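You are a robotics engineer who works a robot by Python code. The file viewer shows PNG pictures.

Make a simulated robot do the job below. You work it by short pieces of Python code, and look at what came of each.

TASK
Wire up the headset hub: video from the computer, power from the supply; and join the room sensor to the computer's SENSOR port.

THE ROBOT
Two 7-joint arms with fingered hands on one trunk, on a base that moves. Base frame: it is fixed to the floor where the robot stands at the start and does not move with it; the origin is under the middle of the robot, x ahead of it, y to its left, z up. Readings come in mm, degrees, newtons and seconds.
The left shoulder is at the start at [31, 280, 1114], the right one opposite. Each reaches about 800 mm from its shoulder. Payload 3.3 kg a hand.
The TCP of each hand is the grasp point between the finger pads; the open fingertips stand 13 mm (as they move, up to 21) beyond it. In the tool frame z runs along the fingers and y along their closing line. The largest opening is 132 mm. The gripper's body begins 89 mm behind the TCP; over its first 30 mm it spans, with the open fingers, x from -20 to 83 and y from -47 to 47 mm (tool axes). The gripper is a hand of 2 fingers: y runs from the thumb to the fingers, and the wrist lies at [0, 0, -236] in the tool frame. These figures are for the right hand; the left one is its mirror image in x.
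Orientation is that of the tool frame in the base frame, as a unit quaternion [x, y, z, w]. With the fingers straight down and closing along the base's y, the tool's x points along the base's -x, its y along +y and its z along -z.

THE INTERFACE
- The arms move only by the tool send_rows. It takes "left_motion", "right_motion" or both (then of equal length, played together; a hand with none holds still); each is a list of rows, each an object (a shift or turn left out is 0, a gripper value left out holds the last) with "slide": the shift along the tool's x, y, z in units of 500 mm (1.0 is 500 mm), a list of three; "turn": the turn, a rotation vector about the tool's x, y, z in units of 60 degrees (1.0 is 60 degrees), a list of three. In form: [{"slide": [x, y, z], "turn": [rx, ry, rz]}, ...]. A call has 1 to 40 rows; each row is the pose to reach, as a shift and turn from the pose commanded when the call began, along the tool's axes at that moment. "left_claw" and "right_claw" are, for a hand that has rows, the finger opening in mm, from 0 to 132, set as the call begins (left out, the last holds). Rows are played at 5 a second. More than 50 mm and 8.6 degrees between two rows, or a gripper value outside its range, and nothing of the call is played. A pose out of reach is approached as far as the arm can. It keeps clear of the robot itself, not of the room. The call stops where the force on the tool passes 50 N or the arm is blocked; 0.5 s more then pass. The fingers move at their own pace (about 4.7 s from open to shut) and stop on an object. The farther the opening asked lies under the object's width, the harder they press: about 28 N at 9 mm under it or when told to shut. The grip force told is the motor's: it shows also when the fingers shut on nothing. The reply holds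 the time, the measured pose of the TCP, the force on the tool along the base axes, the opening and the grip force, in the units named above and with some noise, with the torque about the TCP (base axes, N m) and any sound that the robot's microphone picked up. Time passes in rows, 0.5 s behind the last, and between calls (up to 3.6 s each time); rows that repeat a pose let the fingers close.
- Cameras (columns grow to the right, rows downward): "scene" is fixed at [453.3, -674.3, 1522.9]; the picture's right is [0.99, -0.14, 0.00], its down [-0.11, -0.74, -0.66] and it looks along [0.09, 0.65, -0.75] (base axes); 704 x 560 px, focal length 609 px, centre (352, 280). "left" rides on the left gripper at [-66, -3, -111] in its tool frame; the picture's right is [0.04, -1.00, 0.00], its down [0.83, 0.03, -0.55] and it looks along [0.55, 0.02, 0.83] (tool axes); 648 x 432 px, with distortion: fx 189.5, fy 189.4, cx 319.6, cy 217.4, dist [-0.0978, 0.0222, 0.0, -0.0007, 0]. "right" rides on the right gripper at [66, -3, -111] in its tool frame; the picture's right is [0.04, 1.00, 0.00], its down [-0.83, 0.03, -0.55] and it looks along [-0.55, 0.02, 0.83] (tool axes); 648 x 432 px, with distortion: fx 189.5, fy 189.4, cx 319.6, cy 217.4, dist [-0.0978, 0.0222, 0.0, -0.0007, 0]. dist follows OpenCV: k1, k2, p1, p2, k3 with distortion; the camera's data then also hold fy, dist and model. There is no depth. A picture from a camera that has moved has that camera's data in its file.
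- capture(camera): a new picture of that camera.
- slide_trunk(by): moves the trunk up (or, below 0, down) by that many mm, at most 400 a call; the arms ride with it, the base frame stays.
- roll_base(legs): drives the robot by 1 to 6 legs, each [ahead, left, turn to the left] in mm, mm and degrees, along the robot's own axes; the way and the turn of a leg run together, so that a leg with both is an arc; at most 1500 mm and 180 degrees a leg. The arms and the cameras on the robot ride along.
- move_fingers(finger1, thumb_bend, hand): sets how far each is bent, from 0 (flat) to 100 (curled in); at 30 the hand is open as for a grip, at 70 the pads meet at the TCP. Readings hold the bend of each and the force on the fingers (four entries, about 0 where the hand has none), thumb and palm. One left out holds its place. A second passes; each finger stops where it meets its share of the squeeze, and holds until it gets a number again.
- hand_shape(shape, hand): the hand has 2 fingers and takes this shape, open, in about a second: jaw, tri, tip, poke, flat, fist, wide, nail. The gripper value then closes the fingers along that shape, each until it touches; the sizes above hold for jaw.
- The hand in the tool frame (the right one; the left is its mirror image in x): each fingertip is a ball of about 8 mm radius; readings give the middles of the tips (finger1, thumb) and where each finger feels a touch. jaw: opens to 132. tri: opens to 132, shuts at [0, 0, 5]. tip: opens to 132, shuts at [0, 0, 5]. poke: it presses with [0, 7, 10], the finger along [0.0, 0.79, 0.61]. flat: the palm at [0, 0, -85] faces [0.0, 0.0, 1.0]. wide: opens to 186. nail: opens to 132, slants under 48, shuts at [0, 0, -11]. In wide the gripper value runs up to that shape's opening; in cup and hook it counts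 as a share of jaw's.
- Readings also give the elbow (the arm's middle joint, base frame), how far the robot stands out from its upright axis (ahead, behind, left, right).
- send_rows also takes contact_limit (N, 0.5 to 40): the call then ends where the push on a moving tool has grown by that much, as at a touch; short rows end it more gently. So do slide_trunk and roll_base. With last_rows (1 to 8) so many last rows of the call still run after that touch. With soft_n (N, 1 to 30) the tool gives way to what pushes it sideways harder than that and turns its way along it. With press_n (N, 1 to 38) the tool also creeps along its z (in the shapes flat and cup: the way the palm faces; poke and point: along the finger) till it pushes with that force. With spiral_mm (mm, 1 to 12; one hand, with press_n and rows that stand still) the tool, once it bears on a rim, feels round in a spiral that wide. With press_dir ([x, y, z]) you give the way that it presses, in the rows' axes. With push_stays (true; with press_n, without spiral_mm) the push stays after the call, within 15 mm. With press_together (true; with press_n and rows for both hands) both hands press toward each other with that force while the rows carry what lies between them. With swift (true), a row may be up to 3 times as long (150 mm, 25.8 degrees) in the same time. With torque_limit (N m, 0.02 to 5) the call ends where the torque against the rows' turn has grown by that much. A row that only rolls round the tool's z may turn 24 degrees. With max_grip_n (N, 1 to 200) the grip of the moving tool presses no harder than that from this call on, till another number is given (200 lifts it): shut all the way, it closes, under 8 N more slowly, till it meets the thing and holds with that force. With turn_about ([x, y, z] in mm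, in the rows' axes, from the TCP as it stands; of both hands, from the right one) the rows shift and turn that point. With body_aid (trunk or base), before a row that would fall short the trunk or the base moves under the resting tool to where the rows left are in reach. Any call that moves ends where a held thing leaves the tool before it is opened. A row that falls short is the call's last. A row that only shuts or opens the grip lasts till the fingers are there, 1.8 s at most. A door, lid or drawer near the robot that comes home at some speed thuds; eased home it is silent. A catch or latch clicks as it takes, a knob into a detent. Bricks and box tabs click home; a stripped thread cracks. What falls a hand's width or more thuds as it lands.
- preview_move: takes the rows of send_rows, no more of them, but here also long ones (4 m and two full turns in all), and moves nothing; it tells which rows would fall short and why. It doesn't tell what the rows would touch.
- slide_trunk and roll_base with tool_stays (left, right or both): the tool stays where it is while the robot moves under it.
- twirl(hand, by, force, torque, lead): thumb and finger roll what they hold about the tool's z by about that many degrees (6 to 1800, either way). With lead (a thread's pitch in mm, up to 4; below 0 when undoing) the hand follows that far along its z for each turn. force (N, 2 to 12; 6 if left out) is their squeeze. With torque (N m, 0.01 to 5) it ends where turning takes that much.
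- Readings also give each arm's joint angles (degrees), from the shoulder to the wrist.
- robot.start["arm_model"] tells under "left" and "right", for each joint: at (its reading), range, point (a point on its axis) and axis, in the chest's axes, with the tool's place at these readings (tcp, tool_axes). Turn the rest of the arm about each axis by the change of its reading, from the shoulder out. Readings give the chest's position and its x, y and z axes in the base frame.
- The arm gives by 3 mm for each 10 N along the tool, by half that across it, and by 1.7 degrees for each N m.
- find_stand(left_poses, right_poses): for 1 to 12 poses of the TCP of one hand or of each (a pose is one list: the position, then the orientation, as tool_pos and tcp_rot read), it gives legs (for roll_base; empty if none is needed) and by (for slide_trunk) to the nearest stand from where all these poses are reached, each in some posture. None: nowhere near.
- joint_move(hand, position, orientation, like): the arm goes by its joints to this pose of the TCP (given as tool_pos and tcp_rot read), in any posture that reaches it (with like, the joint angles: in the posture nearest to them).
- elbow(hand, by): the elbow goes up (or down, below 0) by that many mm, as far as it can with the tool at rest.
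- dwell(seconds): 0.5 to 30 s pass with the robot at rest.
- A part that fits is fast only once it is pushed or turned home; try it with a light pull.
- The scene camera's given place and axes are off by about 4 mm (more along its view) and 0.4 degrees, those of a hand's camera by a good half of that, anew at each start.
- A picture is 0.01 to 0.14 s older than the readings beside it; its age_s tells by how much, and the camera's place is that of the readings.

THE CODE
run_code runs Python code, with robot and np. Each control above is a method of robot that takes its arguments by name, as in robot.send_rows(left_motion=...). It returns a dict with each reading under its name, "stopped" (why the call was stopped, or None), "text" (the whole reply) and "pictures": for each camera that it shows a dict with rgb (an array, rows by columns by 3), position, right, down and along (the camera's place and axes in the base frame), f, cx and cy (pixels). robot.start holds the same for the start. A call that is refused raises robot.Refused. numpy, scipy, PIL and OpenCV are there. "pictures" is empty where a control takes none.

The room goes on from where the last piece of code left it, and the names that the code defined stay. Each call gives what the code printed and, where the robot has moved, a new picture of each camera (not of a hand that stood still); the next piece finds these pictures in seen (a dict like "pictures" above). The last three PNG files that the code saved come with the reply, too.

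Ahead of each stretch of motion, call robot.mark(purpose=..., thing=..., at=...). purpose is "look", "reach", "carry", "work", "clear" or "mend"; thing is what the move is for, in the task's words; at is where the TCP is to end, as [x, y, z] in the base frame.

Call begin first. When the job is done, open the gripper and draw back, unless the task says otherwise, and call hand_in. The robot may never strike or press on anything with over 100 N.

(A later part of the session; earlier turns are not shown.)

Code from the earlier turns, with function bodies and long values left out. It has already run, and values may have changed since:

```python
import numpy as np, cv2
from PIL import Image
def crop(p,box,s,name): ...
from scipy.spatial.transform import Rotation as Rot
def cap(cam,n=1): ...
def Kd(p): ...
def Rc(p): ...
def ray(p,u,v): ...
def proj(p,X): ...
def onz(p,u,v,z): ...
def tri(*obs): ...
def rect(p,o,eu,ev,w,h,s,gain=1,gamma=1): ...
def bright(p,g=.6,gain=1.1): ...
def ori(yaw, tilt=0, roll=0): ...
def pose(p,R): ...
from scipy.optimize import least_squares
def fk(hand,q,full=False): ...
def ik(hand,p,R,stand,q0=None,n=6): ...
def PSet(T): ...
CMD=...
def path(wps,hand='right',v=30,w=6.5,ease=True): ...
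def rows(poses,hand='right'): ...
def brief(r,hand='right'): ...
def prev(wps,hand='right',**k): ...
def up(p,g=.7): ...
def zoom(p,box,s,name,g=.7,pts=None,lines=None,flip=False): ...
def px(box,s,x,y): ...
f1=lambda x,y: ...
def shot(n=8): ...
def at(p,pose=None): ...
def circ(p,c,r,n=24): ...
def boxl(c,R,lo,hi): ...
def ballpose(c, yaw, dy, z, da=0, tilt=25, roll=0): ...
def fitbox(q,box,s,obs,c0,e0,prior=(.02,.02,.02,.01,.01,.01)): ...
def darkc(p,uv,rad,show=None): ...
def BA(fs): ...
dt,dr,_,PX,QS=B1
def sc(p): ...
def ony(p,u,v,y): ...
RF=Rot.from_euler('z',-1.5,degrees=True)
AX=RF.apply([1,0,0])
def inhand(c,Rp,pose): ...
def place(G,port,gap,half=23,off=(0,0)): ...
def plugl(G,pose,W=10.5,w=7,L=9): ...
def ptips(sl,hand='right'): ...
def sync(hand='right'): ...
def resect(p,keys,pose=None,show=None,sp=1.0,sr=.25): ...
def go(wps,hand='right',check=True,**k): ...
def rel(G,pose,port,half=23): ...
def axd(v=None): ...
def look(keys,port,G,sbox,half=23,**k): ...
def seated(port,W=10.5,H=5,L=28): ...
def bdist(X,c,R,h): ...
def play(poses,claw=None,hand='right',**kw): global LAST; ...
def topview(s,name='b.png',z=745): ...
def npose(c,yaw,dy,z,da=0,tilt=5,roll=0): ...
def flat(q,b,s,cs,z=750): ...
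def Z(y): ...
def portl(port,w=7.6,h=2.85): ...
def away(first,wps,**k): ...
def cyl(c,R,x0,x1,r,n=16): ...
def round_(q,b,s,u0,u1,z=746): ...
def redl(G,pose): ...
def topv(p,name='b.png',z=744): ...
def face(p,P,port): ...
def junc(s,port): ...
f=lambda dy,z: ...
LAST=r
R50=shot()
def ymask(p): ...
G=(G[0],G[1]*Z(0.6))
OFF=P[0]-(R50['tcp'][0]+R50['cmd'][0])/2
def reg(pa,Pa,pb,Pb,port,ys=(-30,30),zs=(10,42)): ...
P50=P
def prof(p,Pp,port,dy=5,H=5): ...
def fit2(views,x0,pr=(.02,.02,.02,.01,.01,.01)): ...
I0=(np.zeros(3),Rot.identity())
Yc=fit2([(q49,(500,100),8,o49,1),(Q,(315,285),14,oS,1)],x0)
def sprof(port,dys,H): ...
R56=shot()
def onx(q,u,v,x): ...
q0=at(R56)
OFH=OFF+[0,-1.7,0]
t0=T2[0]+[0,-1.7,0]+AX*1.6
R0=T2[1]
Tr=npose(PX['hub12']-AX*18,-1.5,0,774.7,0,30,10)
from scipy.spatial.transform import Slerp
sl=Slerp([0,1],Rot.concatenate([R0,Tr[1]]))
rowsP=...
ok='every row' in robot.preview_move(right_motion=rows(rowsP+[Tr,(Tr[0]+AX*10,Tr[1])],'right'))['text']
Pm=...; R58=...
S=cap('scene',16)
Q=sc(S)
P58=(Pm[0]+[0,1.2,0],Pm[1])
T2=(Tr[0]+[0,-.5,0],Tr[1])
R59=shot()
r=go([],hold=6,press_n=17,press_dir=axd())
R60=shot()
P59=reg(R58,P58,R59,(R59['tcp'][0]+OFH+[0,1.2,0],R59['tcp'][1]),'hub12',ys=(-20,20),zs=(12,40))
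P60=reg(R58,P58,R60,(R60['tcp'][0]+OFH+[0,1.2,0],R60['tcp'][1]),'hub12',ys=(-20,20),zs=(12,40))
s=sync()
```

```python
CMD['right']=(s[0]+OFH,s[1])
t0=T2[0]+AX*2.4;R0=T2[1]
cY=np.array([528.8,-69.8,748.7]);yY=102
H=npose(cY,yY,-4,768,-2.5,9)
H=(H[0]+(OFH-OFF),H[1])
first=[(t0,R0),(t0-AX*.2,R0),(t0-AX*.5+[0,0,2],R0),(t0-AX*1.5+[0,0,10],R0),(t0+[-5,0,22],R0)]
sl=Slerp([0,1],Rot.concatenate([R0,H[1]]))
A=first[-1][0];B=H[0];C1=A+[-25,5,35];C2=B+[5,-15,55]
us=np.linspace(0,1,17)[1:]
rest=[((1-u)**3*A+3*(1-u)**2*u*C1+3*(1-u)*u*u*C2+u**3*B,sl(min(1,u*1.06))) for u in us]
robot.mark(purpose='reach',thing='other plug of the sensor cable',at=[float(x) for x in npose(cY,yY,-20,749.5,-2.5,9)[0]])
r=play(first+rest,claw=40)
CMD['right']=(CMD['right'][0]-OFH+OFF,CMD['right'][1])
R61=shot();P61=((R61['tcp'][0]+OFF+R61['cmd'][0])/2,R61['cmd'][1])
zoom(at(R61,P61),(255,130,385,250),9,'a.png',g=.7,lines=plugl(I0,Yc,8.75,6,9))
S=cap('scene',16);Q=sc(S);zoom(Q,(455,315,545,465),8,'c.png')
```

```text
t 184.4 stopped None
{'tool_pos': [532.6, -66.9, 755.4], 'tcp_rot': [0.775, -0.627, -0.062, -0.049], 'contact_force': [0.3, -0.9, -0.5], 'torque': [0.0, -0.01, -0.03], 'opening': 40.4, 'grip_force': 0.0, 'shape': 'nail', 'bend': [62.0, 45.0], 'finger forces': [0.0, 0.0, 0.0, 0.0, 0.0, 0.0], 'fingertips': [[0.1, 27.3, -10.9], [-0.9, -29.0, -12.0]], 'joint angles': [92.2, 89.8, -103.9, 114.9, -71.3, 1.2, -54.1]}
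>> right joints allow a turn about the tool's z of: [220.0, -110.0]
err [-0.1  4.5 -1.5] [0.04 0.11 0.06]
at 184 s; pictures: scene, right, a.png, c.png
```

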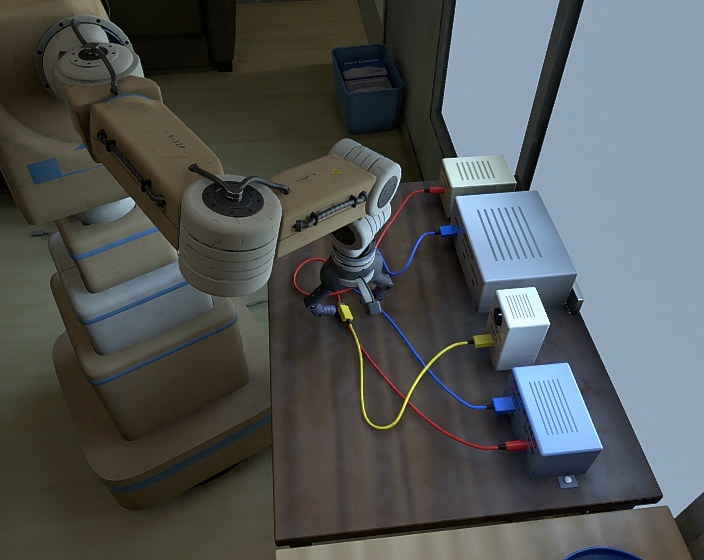

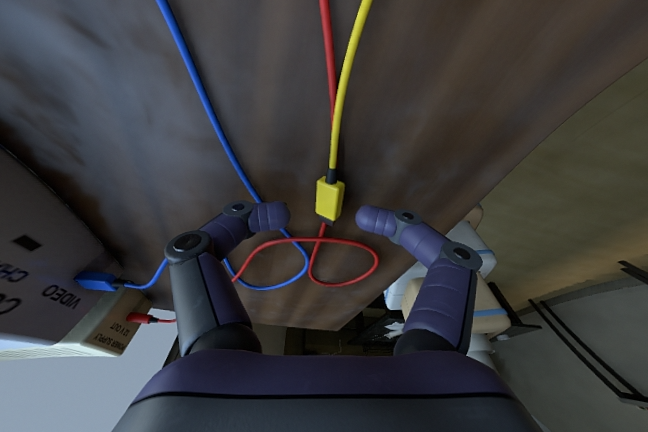

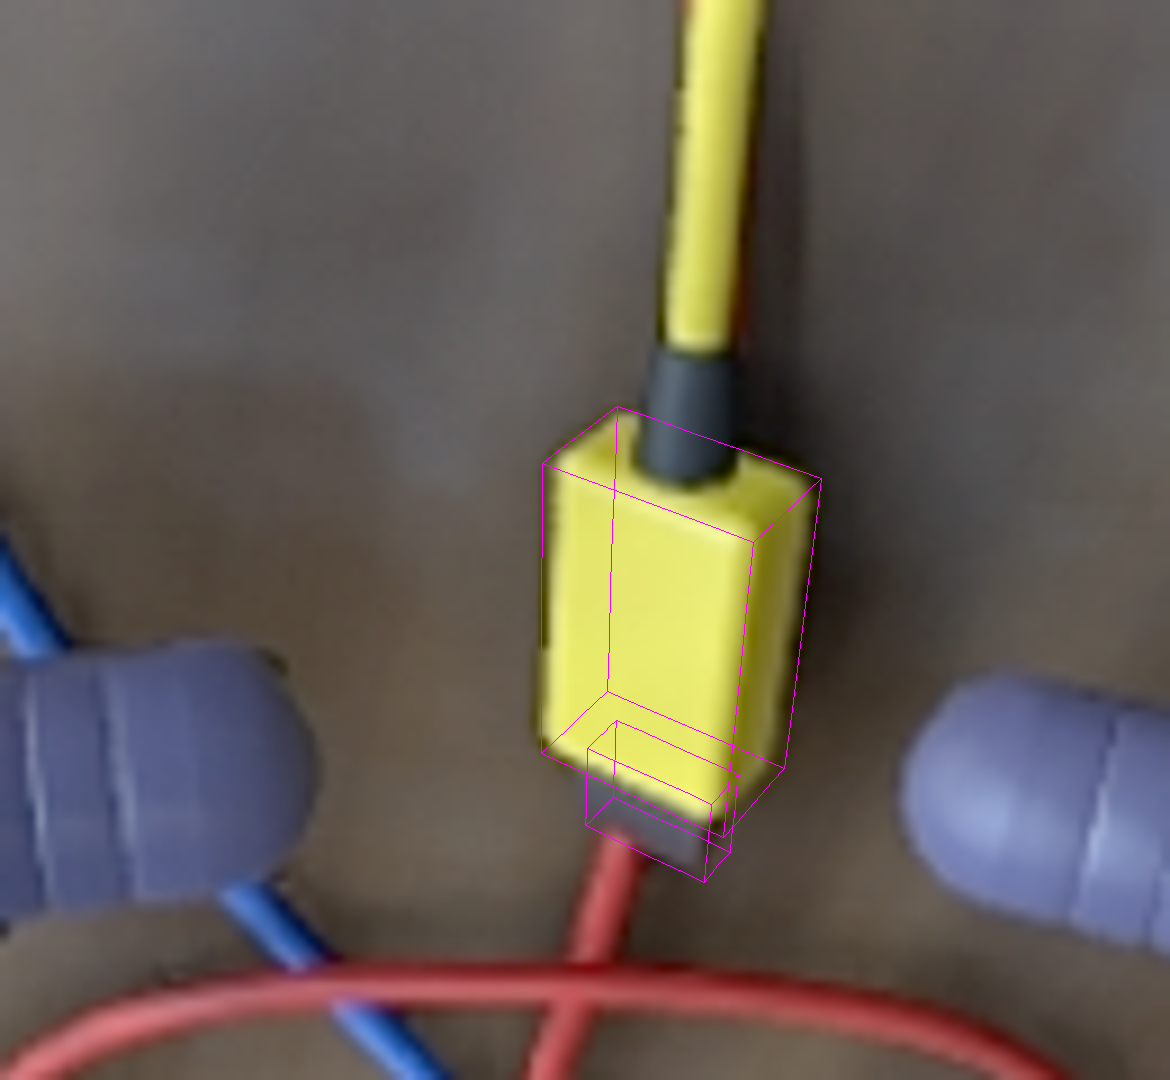

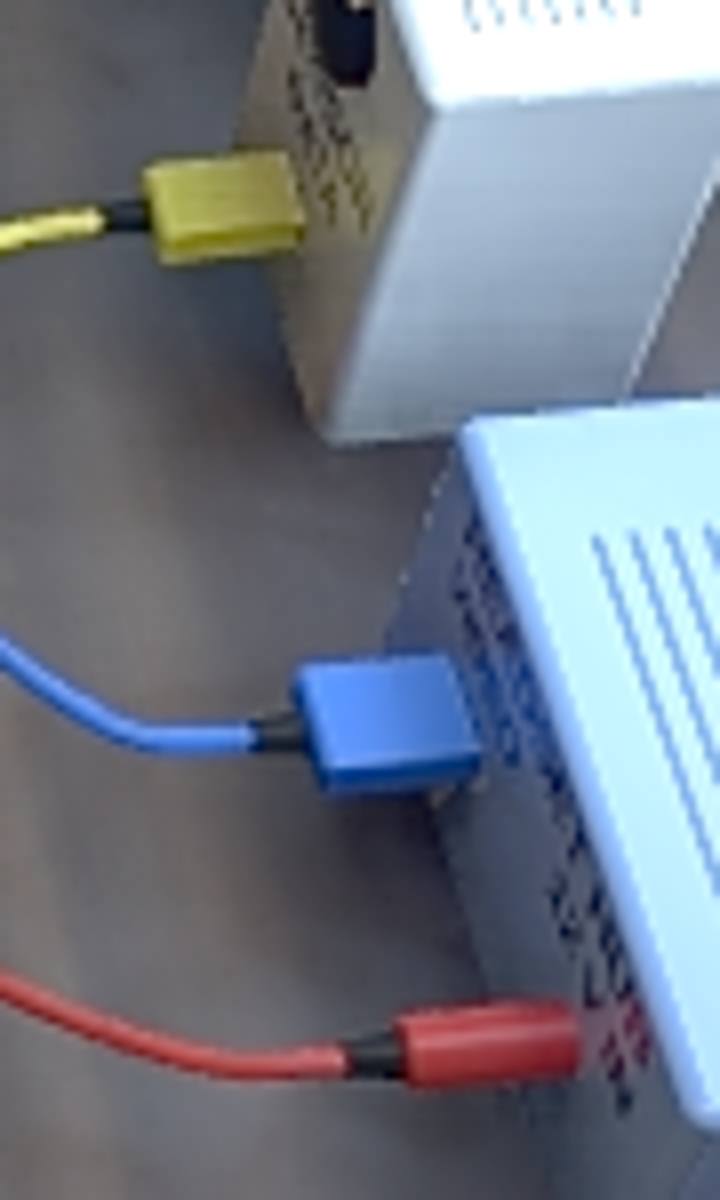

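```python
q=at(R61,P61);cY=Yc[0];yY=102.5
loc=lambda X:Z(yY).inv().apply(X-cY)
print([loc(onz(q,u,v,742.3)).round(1) for u,v in((225,150),(240,178),(257,200),(283,230))])
print([loc(onz(q,u,v,742.3)).round(1) for u,v in((328,60),(332,110),(324,224),(318,240))])
seq=[(-1.5,762,yY),(0,756.5,yY),(-2,753.8,yY),(-8,753.5,yY-1),(-15,753.5,yY-3),(-22,753.2,yY-5),(-28,752,yY-7),(-32,751,yY-8)]
r=play([npose(cY,yw,0,z,0,9) if False else npose(cY+Z(yY).apply([-4,dy,0]),yw,0,z,0,9) for dy,z,yw in seq],claw=28)
R62=shot();P62=((R62['tcp'][0]+OFF+R62['cmd'][0])/2,R62['cmd'][1])
zoom(at(R62,P62),(275,175,370,265),12,'a.png')
```

```text
[array([-31.7, -66.6,  -6.5]), array([-11.5, -61.8,  -6.5]), array([  7.4, -53.5,  -6.5]), array([ 39.6, -37.2,  -6.5])]
[array([-77.7,  -4.8,  -6.5]), array([-55.5,  -1.5,  -6.5]), array([31.1, -2.1, -6.5]), array([51.7, -6.7, -6.5])]
t 186.3 stopped None
{'tool_pos': [559.6, -65.1, 739.0], 'tcp_rot': [0.733, -0.676, -0.059, -0.049], 'contact_force': [-1.3, 0.1, 0.2], 'torque': [0.0, -0.01, -0.01], 'opening': 27.6, 'grip_force': 0.1, 'shape': 'nail', 'bend': [67.0, 51.0], 'finger forces': [0.1, 0.0, 0.0, 0.0, 0.0, 0.1], 'fingertips': [[0.0, 21.8, -10.8], [-0.5, -22.1, -10.7]], 'joint angles': [89.2, 85.2, -104.7, 107.6, -66.9, 0.9, -49.4]}
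>> right joints allow a turn about the tool's z of: [220.0, -120.0]
err [-0.4  0.9 -0.9] [-0.25  0.44  0.17]
at 187 s; pictures: scene, right, a.png
```

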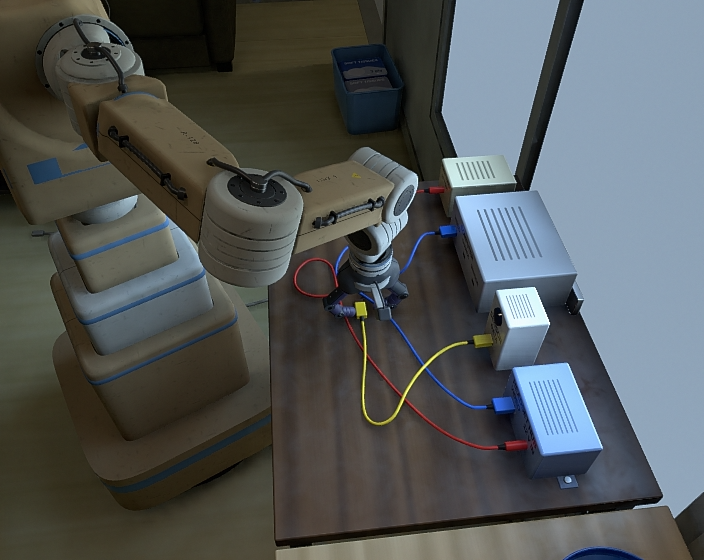

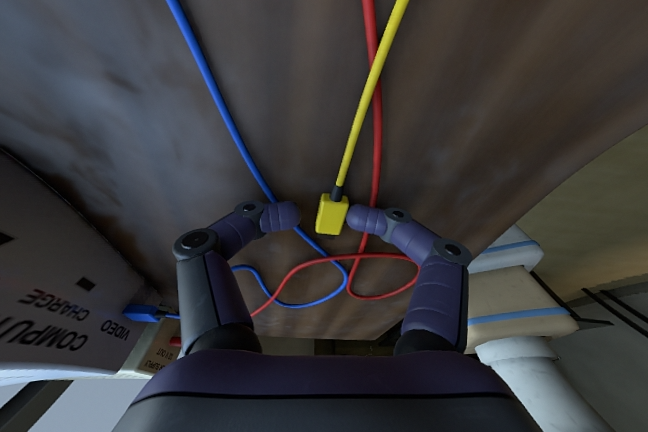

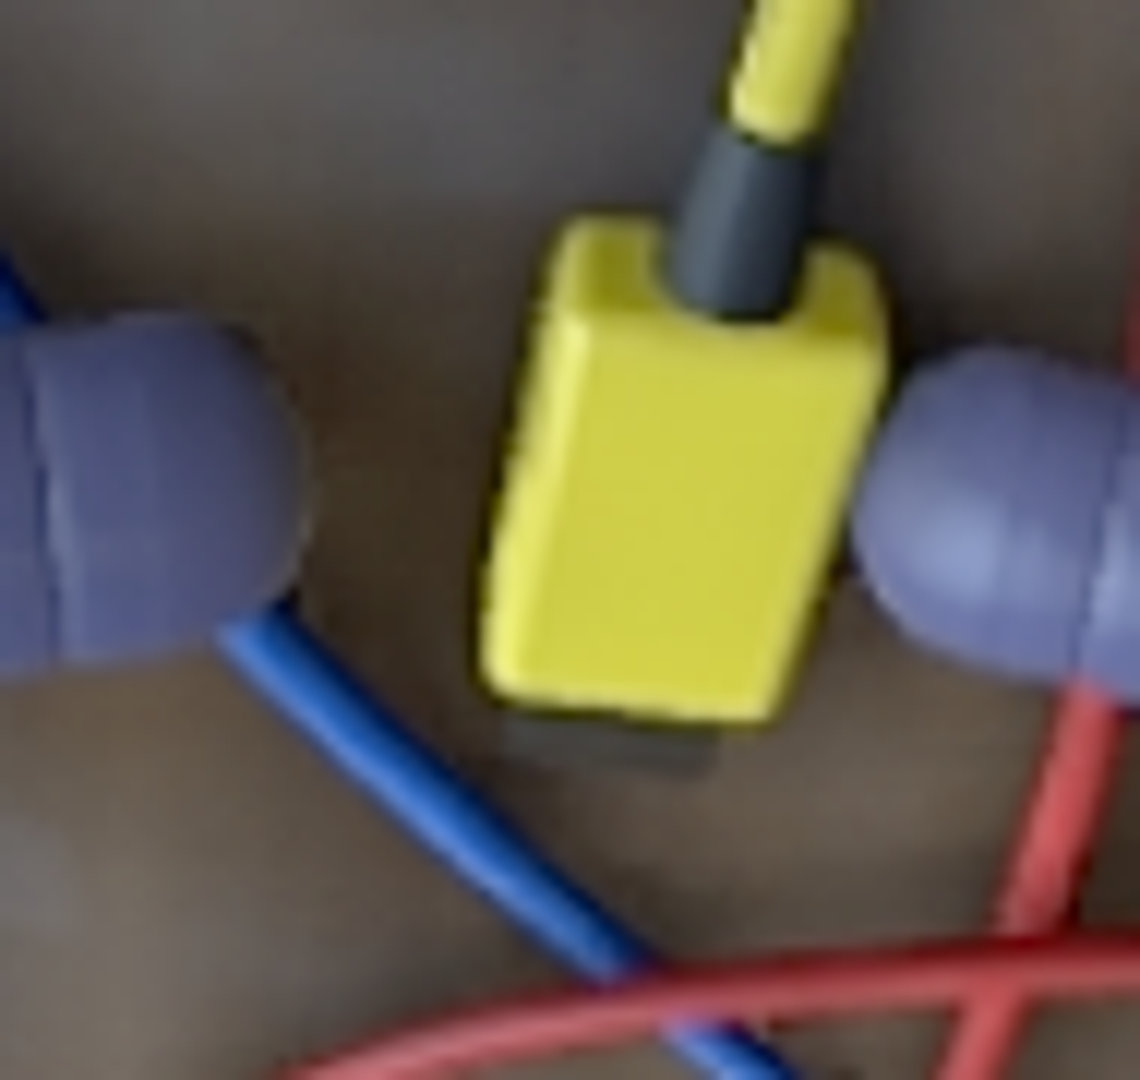

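```python
q=at(R62,P62)
c,y=flat(q,(275,175),12,[(478,703),(778,730),(896,336),(545,300)])
loc=lambda X:Z(y).inv().apply(X-c)
print('blue',[loc(onz(q,u,v,742.3)).round(1) for u,v in((255,172),(272,198),(297,229),(320,250))])
print('red',[loc(onz(q,u,v,742.3)).round(1) for u,v in((377,150),(374,200),(365,236),(359,256))])
for t in LAST['right_fingertips']:print(loc(P62[0]+P62[1].apply(t)))
zoom(q,(230,140,430,290),6,'a.png',lines=plugl(I0,(c-[0,0,5],Z(y)),8.75,6,9))
```

```text
[554.59 -65.35 750.  ] 89.17407405852845 [29.05 17.38 29.15 17.33]
blue [array([-23.4, -47.1,  -7.7]), array([ -5.8, -38. ,  -7.7]), array([ 20.3, -21. ,  -7.7]), array([42.8, -1.1, -7.7])]
red [array([-45. ,  17.4,  -7.7]), array([-12.9,  26.2,  -7.7]), array([21.1, 30.5, -7.7]), array([46.7, 32.9, -7.7])]
[-4.66 16.4   0.03]
[ -0.07 -27.26   0.01]
at 187 s; pictures: a.png
```

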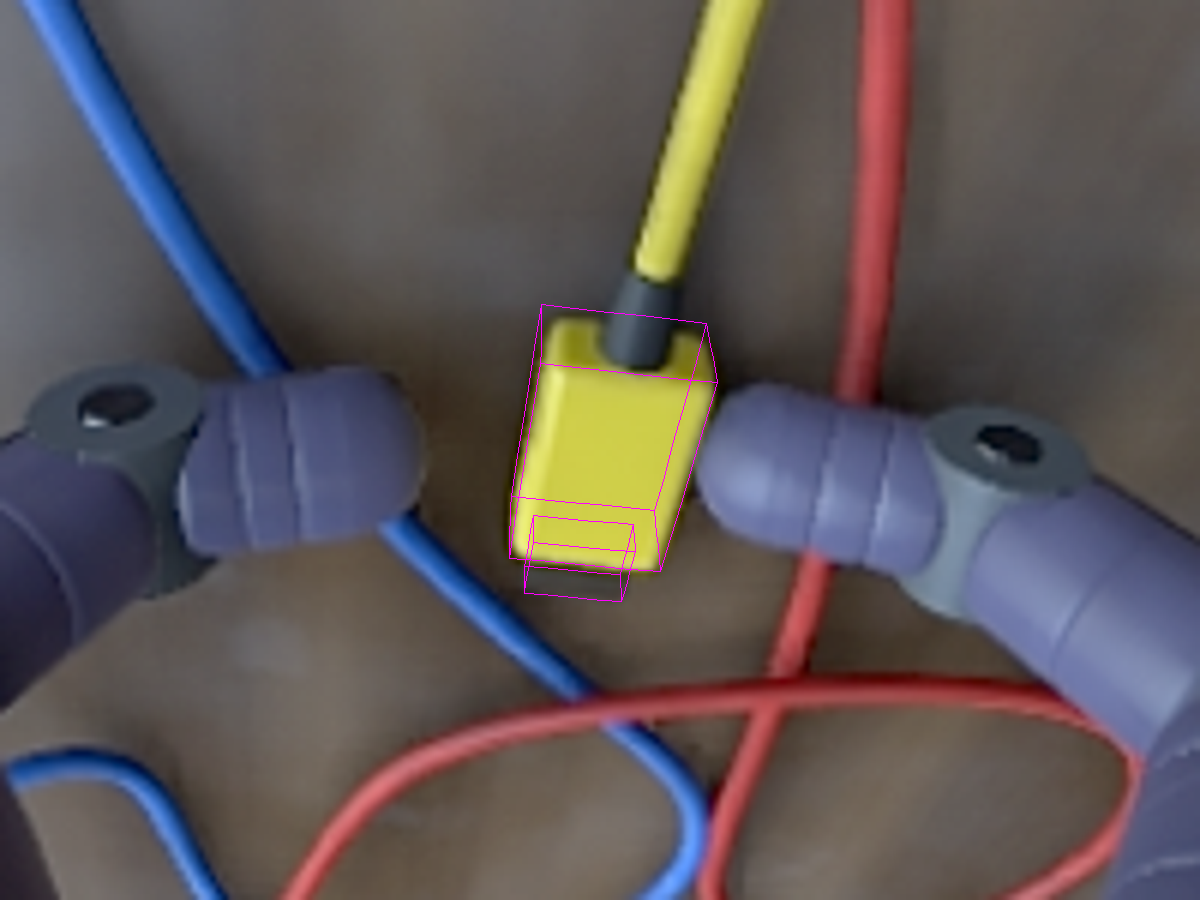

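```python
CMD['right']=(P62[0],CMD['right'][1])
w=npose(c,y+.3,-.3,749.2,-2.5,9)
r=play([npose(c,y+2.5,-2.5,749.8,-2.5,9),w],claw=22)
DZ=[float(x) for x in w[1].inv().apply([0,0,-1])]
r=go([],hold=3,press_n=4,press_dir=DZ)
r=go([],hold=4,claw=0,press_n=4,press_dir=DZ,max_grip_n=20)
R63=shot();s=sync()
P63=(np.r_[((R63['tcp'][0]+s[0])/2+OFF)[:2],736.2],w[1])
zoom(at(R63,P63),(275,175,370,265),12,'a.png',lines=plugl(G,P63,8.75,6,9))
```

```text
t 187.8 stopped None
{'tool_pos': [555.2, -65.1, 737.9], 'tcp_rot': [-0.702, 0.708, 0.055, 0.053], 'contact_force': [0.7, -0.1, 1.4], 'torque': [-0.01, -0.02, 0.02], 'opening': 21.3, 'grip_force': 0.1, 'shape': 'nail', 'bend': [70.0, 53.0], 'finger forces': [0.1, 0.0, 0.1, 0.1, 0.1, 0.0], 'fingertips': [[0.1, 18.0, -10.9], [-0.3, -18.4, -12.5]], 'joint angles': [88.5, 86.6, -104.5, 109.9, -65.9, -0.5, -43.7]}
>> right joints allow a turn about the tool's z of: [210.0, -120.0]
err [ 0.5  1.  -0.2] [-0.24  0.2   0.05]
t 188.6 stopped None
{'tool_pos': [555.3, -65.1, 737.8], 'tcp_rot': [-0.702, 0.708, 0.054, 0.054], 'contact_force': [-0.2, 0.6, 4.7], 'mean force': [0.05, 0.02, 2.97], 'torque': [0.02, -0.1, 0.01], 'opening': 22.7, 'grip_force': 0.1, 'shape': 'nail', 'bend': [69.0, 53.0], 'finger forces': [0.0, 0.1, 0.0, 0.0, 0.1, 0.0], 'fingertips': [[-0.1, 18.9, -10.4], [-0.3, -18.4, -12.5]], 'joint angles': [88.5, 86.7, -104.5, 109.9, -65.7, -0.5, -43.9]}
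>> right joints allow a turn about the tool's z of: [210.0, -120.0]
err [ 0.6  1.  -0.3] [-0.24  0.04  0.04]
t 190.8 stopped None
{'tool_pos': [554.6, -65.1, 737.9], 'tcp_rot': [-0.702, 0.708, 0.055, 0.053], 'contact_force': [-0.3, 0.8, 4.9], 'mean force': [0.02, 0.47, 3.93], 'torque': [-0.02, 0.0, -0.04], 'opening': 12.3, 'grip_force': 20.3, 'shape': 'nail', 'bend': [73.0, 55.0], 'finger forces': [17.7, 0.0, 0.1, 0.0, 17.5, 0.1], 'fingertips': [[0.3, 13.6, -11.8], [0.5, -15.6, -11.6]], 'touch': [[-0.2, 6.2, -8.2], [-0.4, -9.1, -8.6]], 'joint angles': [88.3, 86.5, -104.6, 109.6, -65.6, -0.4, -44.0]}
>> right joints allow a turn about the tool's z of: [210.0, -120.0]
err [-0.7  0.   0.1] [0.   0.16 0.01]
sync 15 res 0.44 vs measured [-0.71  0.97 -1.09] [0.25 0.09 0.01]
at 191 s; pictures: scene, right, a.png
```

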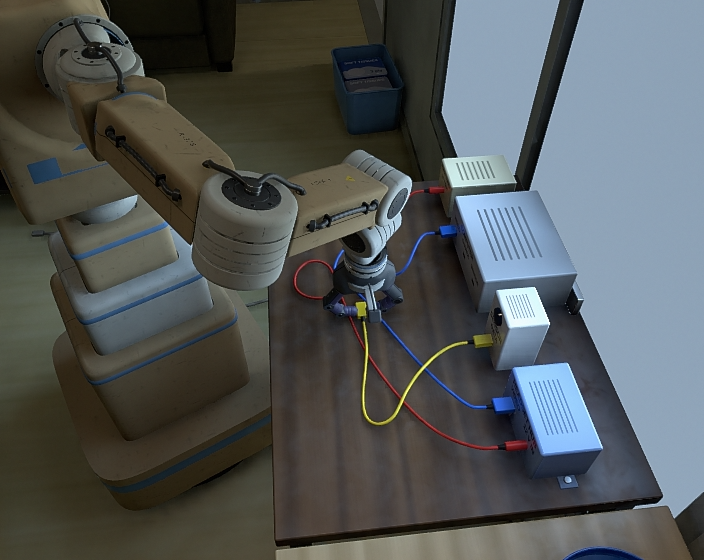

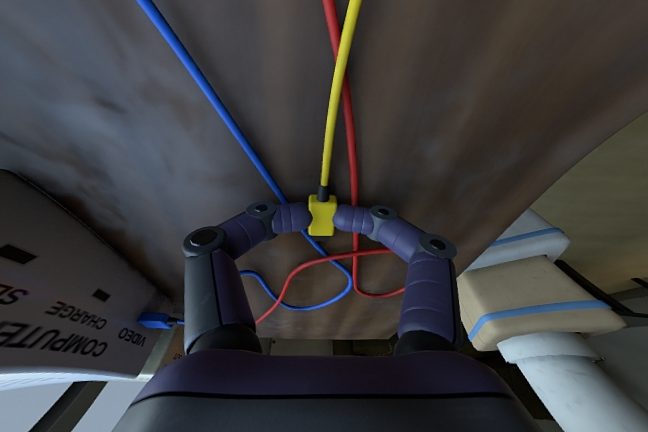

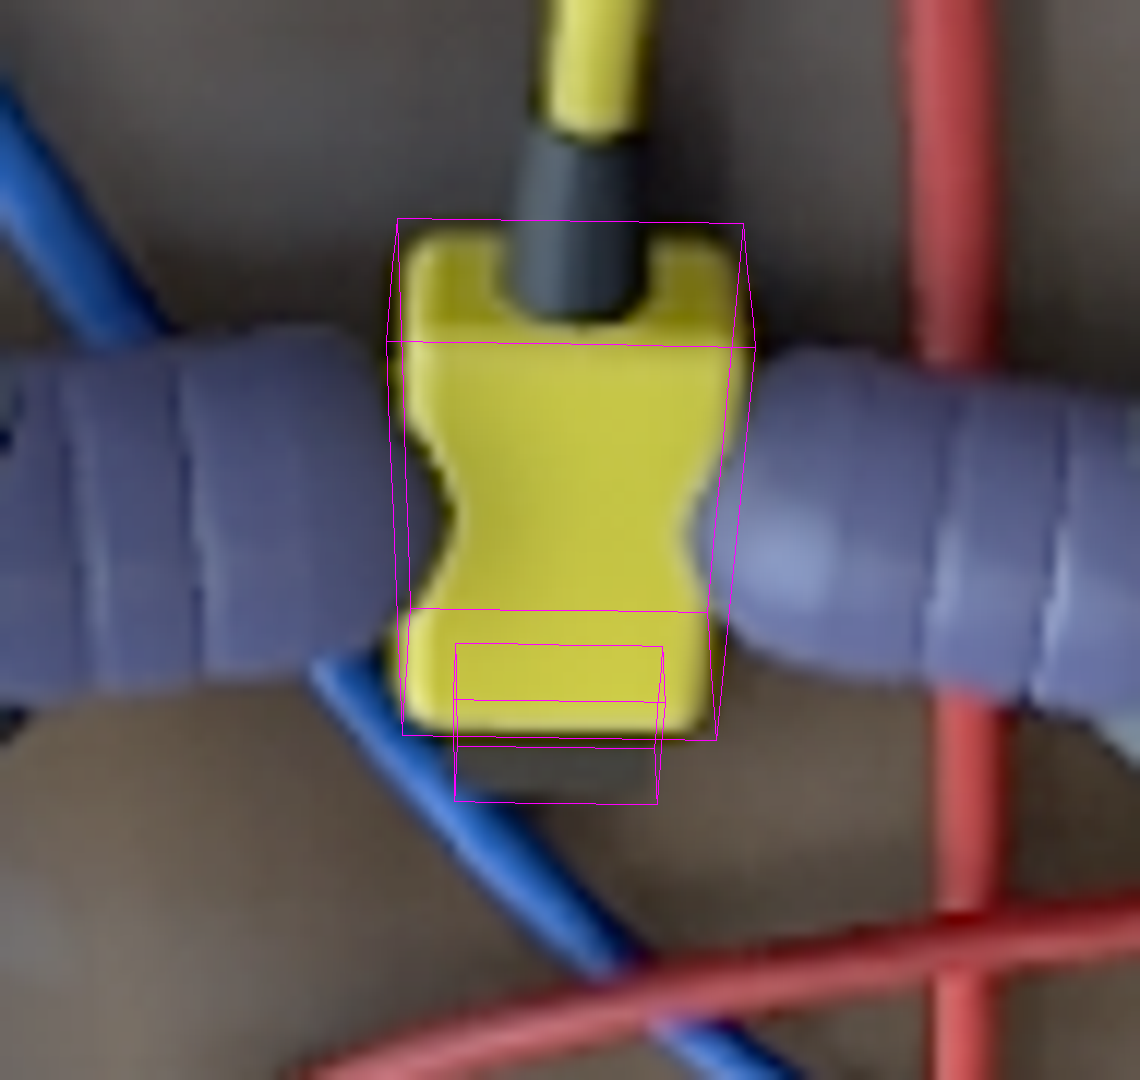

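```python
G1=G
P63=(np.r_[P63[0][:2],737.3],w[1])
c,y=flat(at(R63,P63),(275,175),12,[(400,729),(708,736),(750,330),(393,320)])
G=inhand(c-[0,0,5],Z(y),P63);print(G[0],G[1].as_euler('ZYX',degrees=True),G1[0],G1[1].as_euler('ZYX',degrees=True))
CMD['right']=(s[0]+OFF,w[1])
PX['c1_old']=PX['c1'].copy();PX['c1']=PX['c1']+[-1,0,0]
T=place(G,'c1',10)
robot.mark(purpose='carry',thing='sensor cable plug',at=[float(x) for x in T[0]])
wps=[(P63[0]+[0,0,14],w[1]),(np.array([585,-58,T[0][2]+4]),ori(62,9)),(np.array([680,-51,T[0][2]]),ori(3,9)),T]
r=go(wps,hold=2)
R64=shot();p=R64
P64=resect(p,['c1'],pose=((p['tcp'][0]+OFF+p['cmd'][0])/2,p['cmd'][1]),sr=.1);rel(G,P64,'c1')
a=zoom(at(R63,P64),(297,180,349,258),14,None,lines=plugl(G,P64,8.75,6,9))
b=zoom(at(R64,P64),(297,180,349,258),14,None,g=.55,lines=plugl(G,P64,8.75,6,9)+portl('c1',6.6,2.85))
im=Image.new('RGB',(a.width*2,a.height));im.paste(a,(0,0));im.paste(b,(a.width,0));im.save('a.png')
zoom(at(R64,P64),(100,170,540,320),4,'b.png',g=.55,lines=portl('c1',6.6,2.85)+portl('c2',6.6,2.85)+seated('c3')+seated('sens',8.75))
```

```text
[554.89 -65.64 750.  ] 90.14413795971876 [29.11 17.35 29.07 17.  ]
[-1.8  -0.79 -7.51] [ 179.32   -9.   -179.89] [-1.73 -0.68 -8.64] [ 178.73   -9.   -179.8 ]
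t 194.6 stopped None
{'tool_pos': [707.7, -51.1, 765.8], 'tcp_rot': [0.018, 0.997, -0.001, 0.076], 'contact_force': [0.2, -0.3, -0.8], 'mean force': [0.5, -0.34, 0.07], 'torque': [-0.04, 0.02, -0.01], 'opening': 12.2, 'grip_force': 19.8, 'shape': 'nail', 'bend': [73.0, 55.0], 'finger forces': [17.3, 0.0, 0.0, 0.1, 17.3, 0.1], 'fingertips': [[0.3, 13.6, -11.8], [0.5, -15.6, -11.6]], 'touch': [[0.0, 6.4, -8.3], [0.1, -10.0, -9.0]], 'joint angles': [90.5, 63.7, -98.3, 78.3, -72.7, -4.8, 40.4]}
>> right joints allow a turn about the tool's z of: [130.0, -220.0]
err [ 0.3  0.4 -1. ] [0.05 0.28 0.1 ]
c1 px off [-0.19 -4.16]
resect [ 1.89  0.15  2.31 -0.   -0.01  0.  ] cost 4.7
tip rel port [-8.05 -0.38  1.73]
at 195 s; pictures: scene, right, a.png, b.png
```

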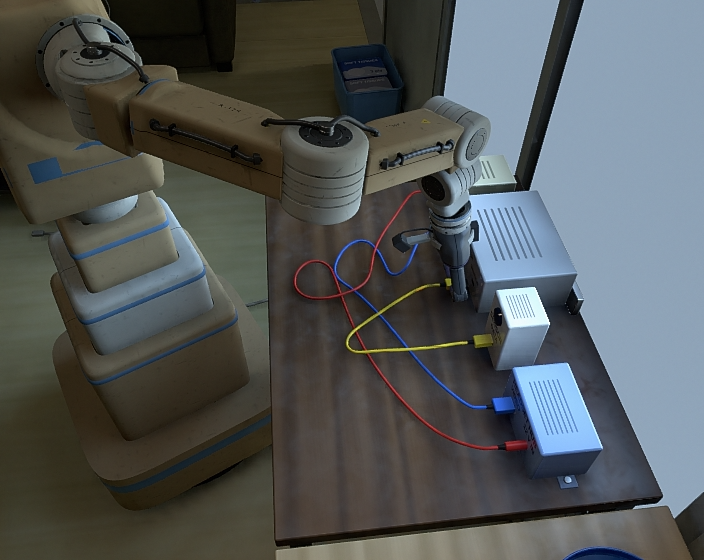

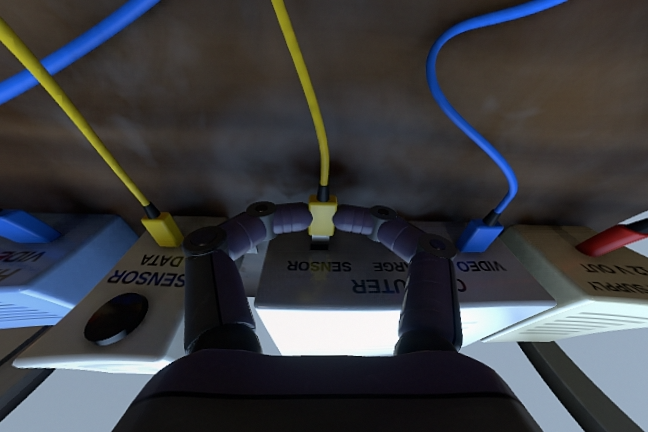

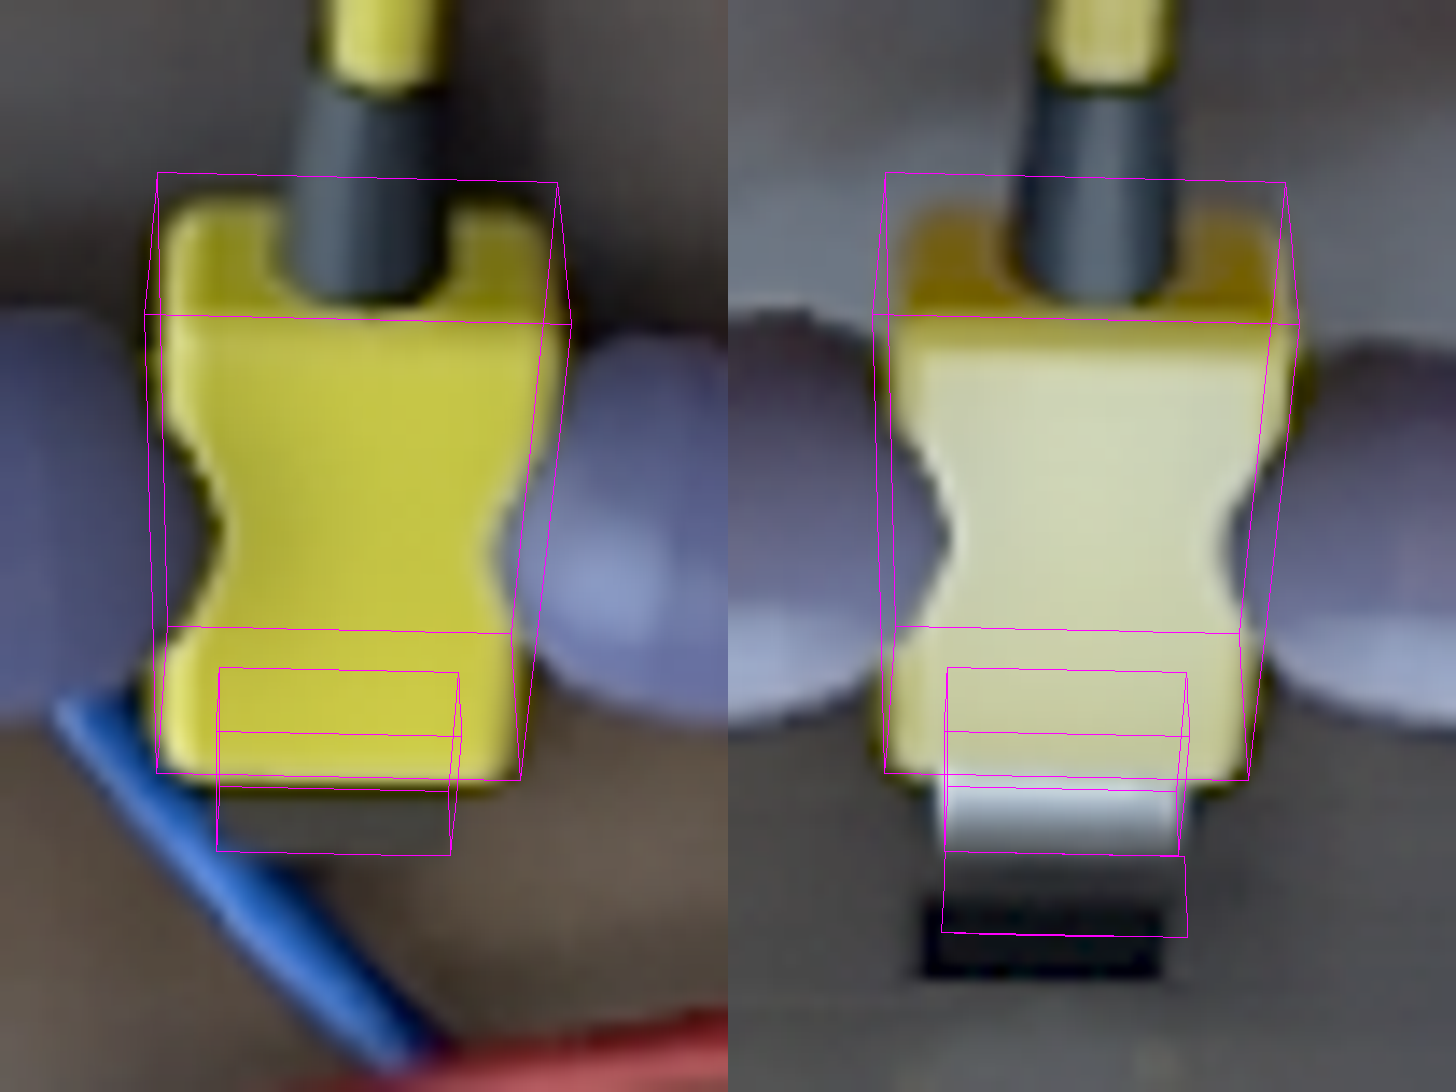

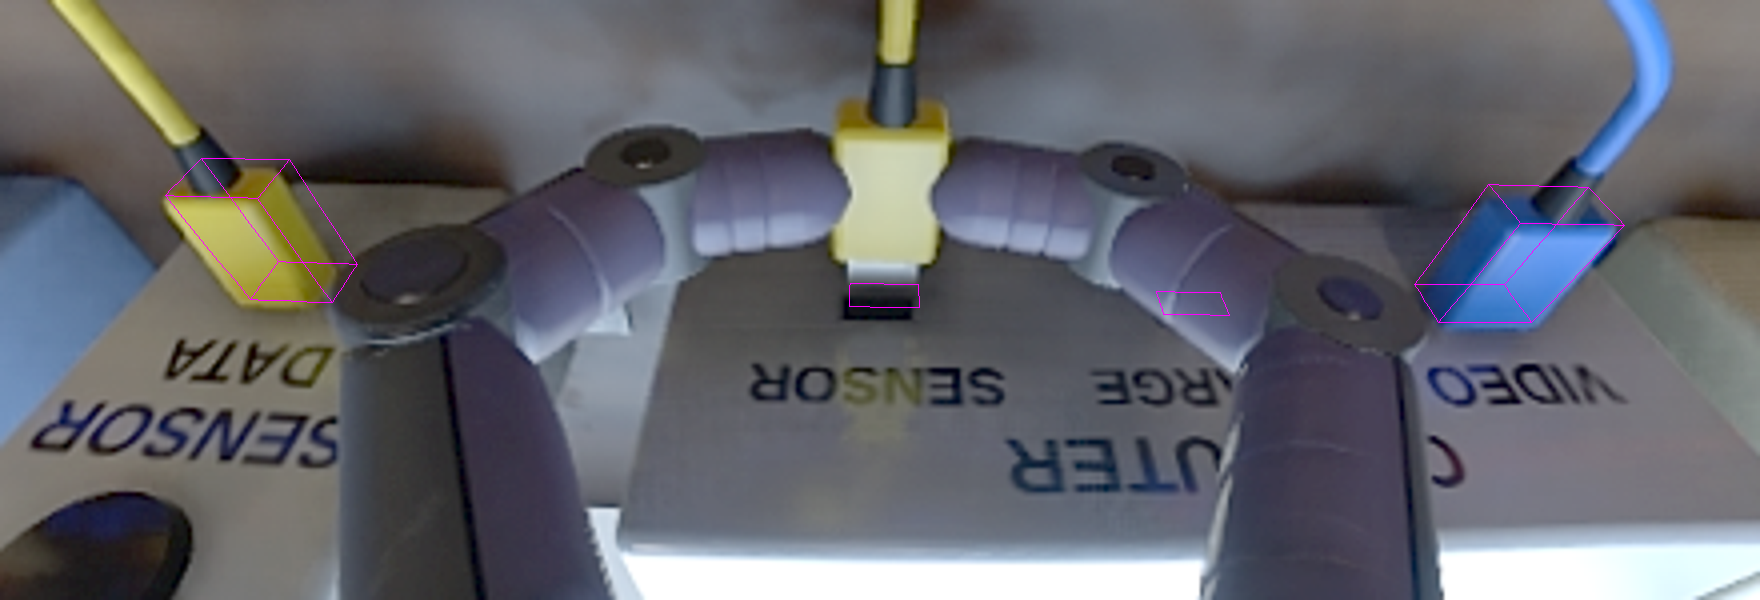

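```python
G=(G[0]+[0,0,-.35],G[1]*Z(-.3))
P0=((p['tcp'][0]+OFF+p['cmd'][0])/2,p['cmd'][1])
uv=np.array(px((297,180),14,312.5,938))
o=least_squares(lambda x:np.r_[(proj(at(p,(P0[0]+x,P0[1])),PX['c1'])[0]-uv)/.2,x/[1,2,.6]],np.zeros(3));print(o.x)
P64=(P0[0]+o.x,P0[1]);rel(G,P64,'c1')
L=portl('c1',6.6,2.85)+seated('c3')+seated('sens',8.75)+[(PX['c1']+RF.apply([0,-50,h]),PX['c1']+RF.apply([0,170,h])) for h in(-34.5,13.3,21.3)]
zoom(at(R64,P64),(100,170,540,320),4,'b.png',g=.55,lines=L)
zoom(at(R64,P64),(297,180,349,258),14,'a.png',g=.55,lines=plugl(G,P64,8.75,6,9)+portl('c1',6.6,2.85))
zoom(at(R61,P61),(0,140,140,340),6,'c.png',g=.55,lines=L+portl('c2',6.6,2.85))
print(onz(at(R64,P64),*px((100,170),4,1270,203),740),onz(at(R64,P64),*px((100,170),4,1440,207),740))
print([onz(at(R50,P50),*px((400,190),6,*u),740) for u in((200,192),(600,197),(1100,202))])
```

```text
[0.6  1.46 0.27]
tip rel port [-9.42  0.78  0.03]
[746.06  37.78 740.  ] [747.29  81.41 740.  ]
[array([743.99, -65.28, 740.  ]), array([745.07,   5.8 , 740.  ]), array([746.04,  96.35, 740.  ])]
at 195 s; pictures: b.png, a.png, c.png
```

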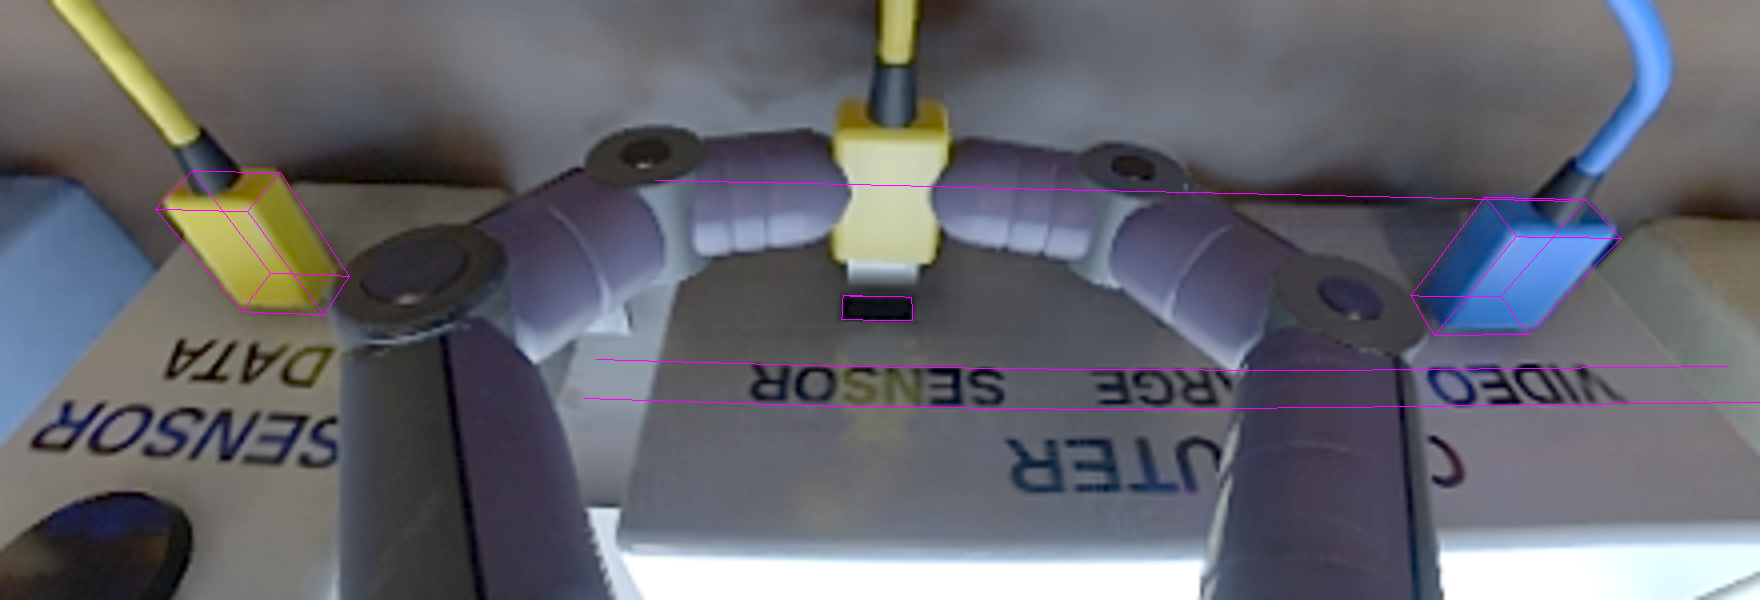

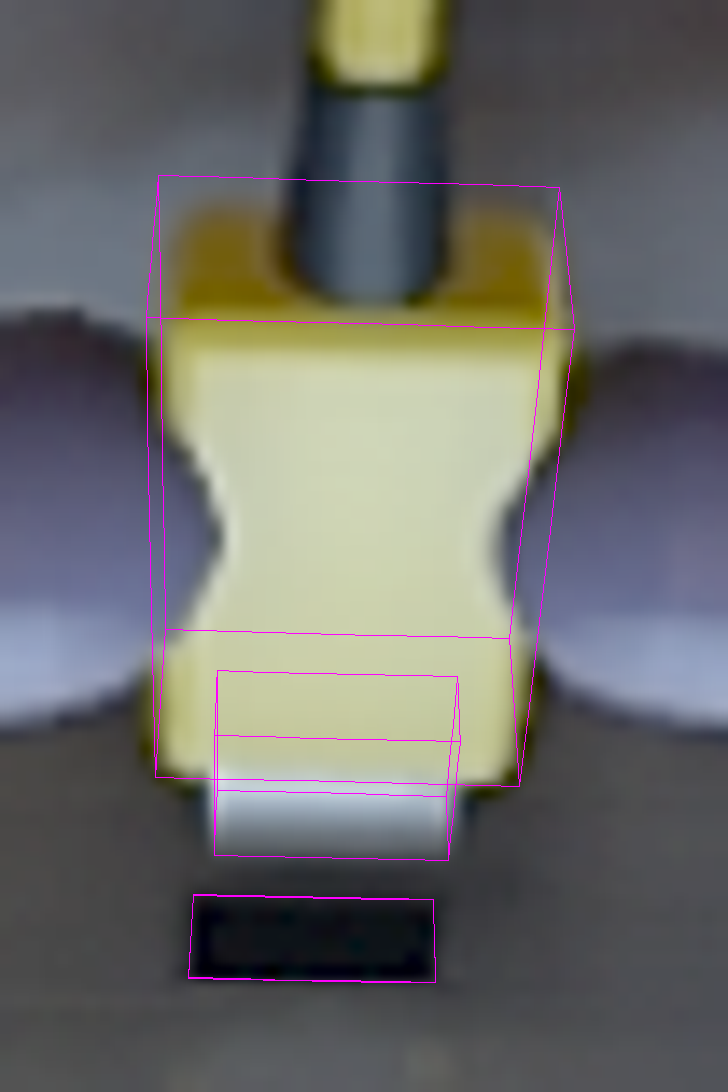

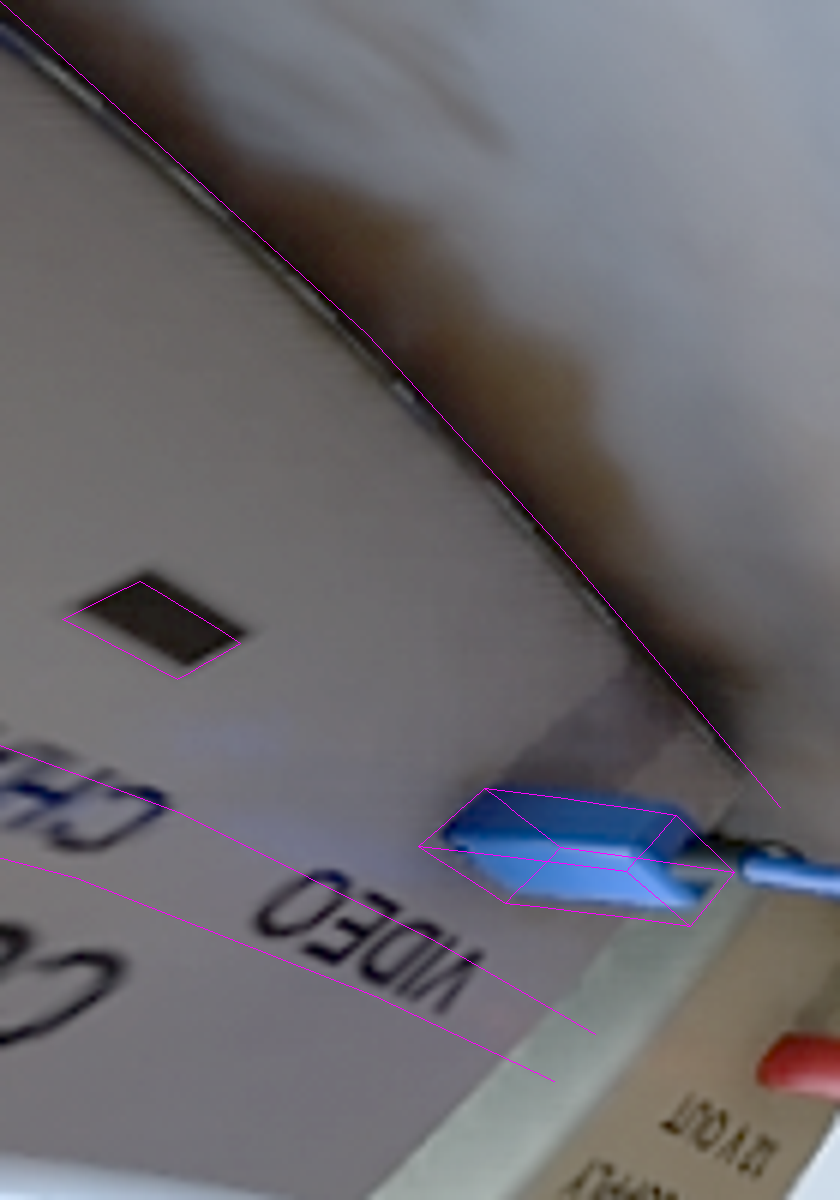

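```python
CMD['right']=(P64[0],CMD['right'][1]);OFC=OFF+o.x
robot.mark(purpose='work',thing="sensor cable plug into the computer's SENSOR port",at=[float(x) for x in place(G,'c1',-8)[0]])
r=play([place(G,'c1',g) for g in (7,4.5,2.5,1,0,-1,-2,-3,-4,-5)],claw=0,contact_limit=4.5,max_grip_n=28)
R65=shot()
P65=reg(R64,P64,R65,(R65['tcp'][0]+OFC,place(G,'c1',0)[1]),'c1',ys=(-28,32),zs=(10,42));rel(G,P65,'c1')
a=zoom(at(R65,P65),(297,180,349,258),14,None,g=.6)
b=zoom(at(R65,P65),(297,180,349,258),14,None,g=.6,lines=plugl(G,P65,8.75,6,9)+portl('c1',6.6,2.85))
im=Image.new('RGB',(a.width*2,a.height));im.paste(a,(0,0));im.paste(b,(a.width,0));im.save('a.png')
```

```text
t 196.9 stopped stopped in row 9 (right hand): the force on the tool changed by as much as was asked; the commanded pose now lies on the row's line, as far along as the tool got
{'tool_pos': [718.3, -51.8, 763.9], 'tcp_rot': [0.017, 0.997, -0.001, 0.078], 'contact_force': [0.9, -0.5, -0.1], 'torque': [-0.01, -0.01, -0.02], 'opening': 10.5, 'grip_force': 28.3, 'shape': 'nail', 'bend': [72.0, 56.0], 'finger forces': [24.3, 0.0, 0.0, 0.0, 24.4, 0.0], 'fingertips': [[-0.1, 13.5, -11.4], [0.5, -15.6, -11.6]], 'touch': [[0.0, 7.5, -7.2], [-0.2, -8.4, -7.8]], 'joint angles': [90.5, 62.1, -98.5, 74.2, -72.4, -3.9, 38.1]}
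>> right joints allow a turn about the tool's z of: [140.0, -220.0]
>> stopped in row 9 (right hand): the force on the tool changed by as much as was asked; the commanded pose now lies on the row's line, as far along as the tool got
err [-4.2  0.1 -2.5] [ 0.04  0.05 -0.08]
reg [-0.35 -0.23  2.62] 0.35
tip rel port [ 0.92 -0.35  0.16]
at 197 s; pictures: scene, right, a.png
```

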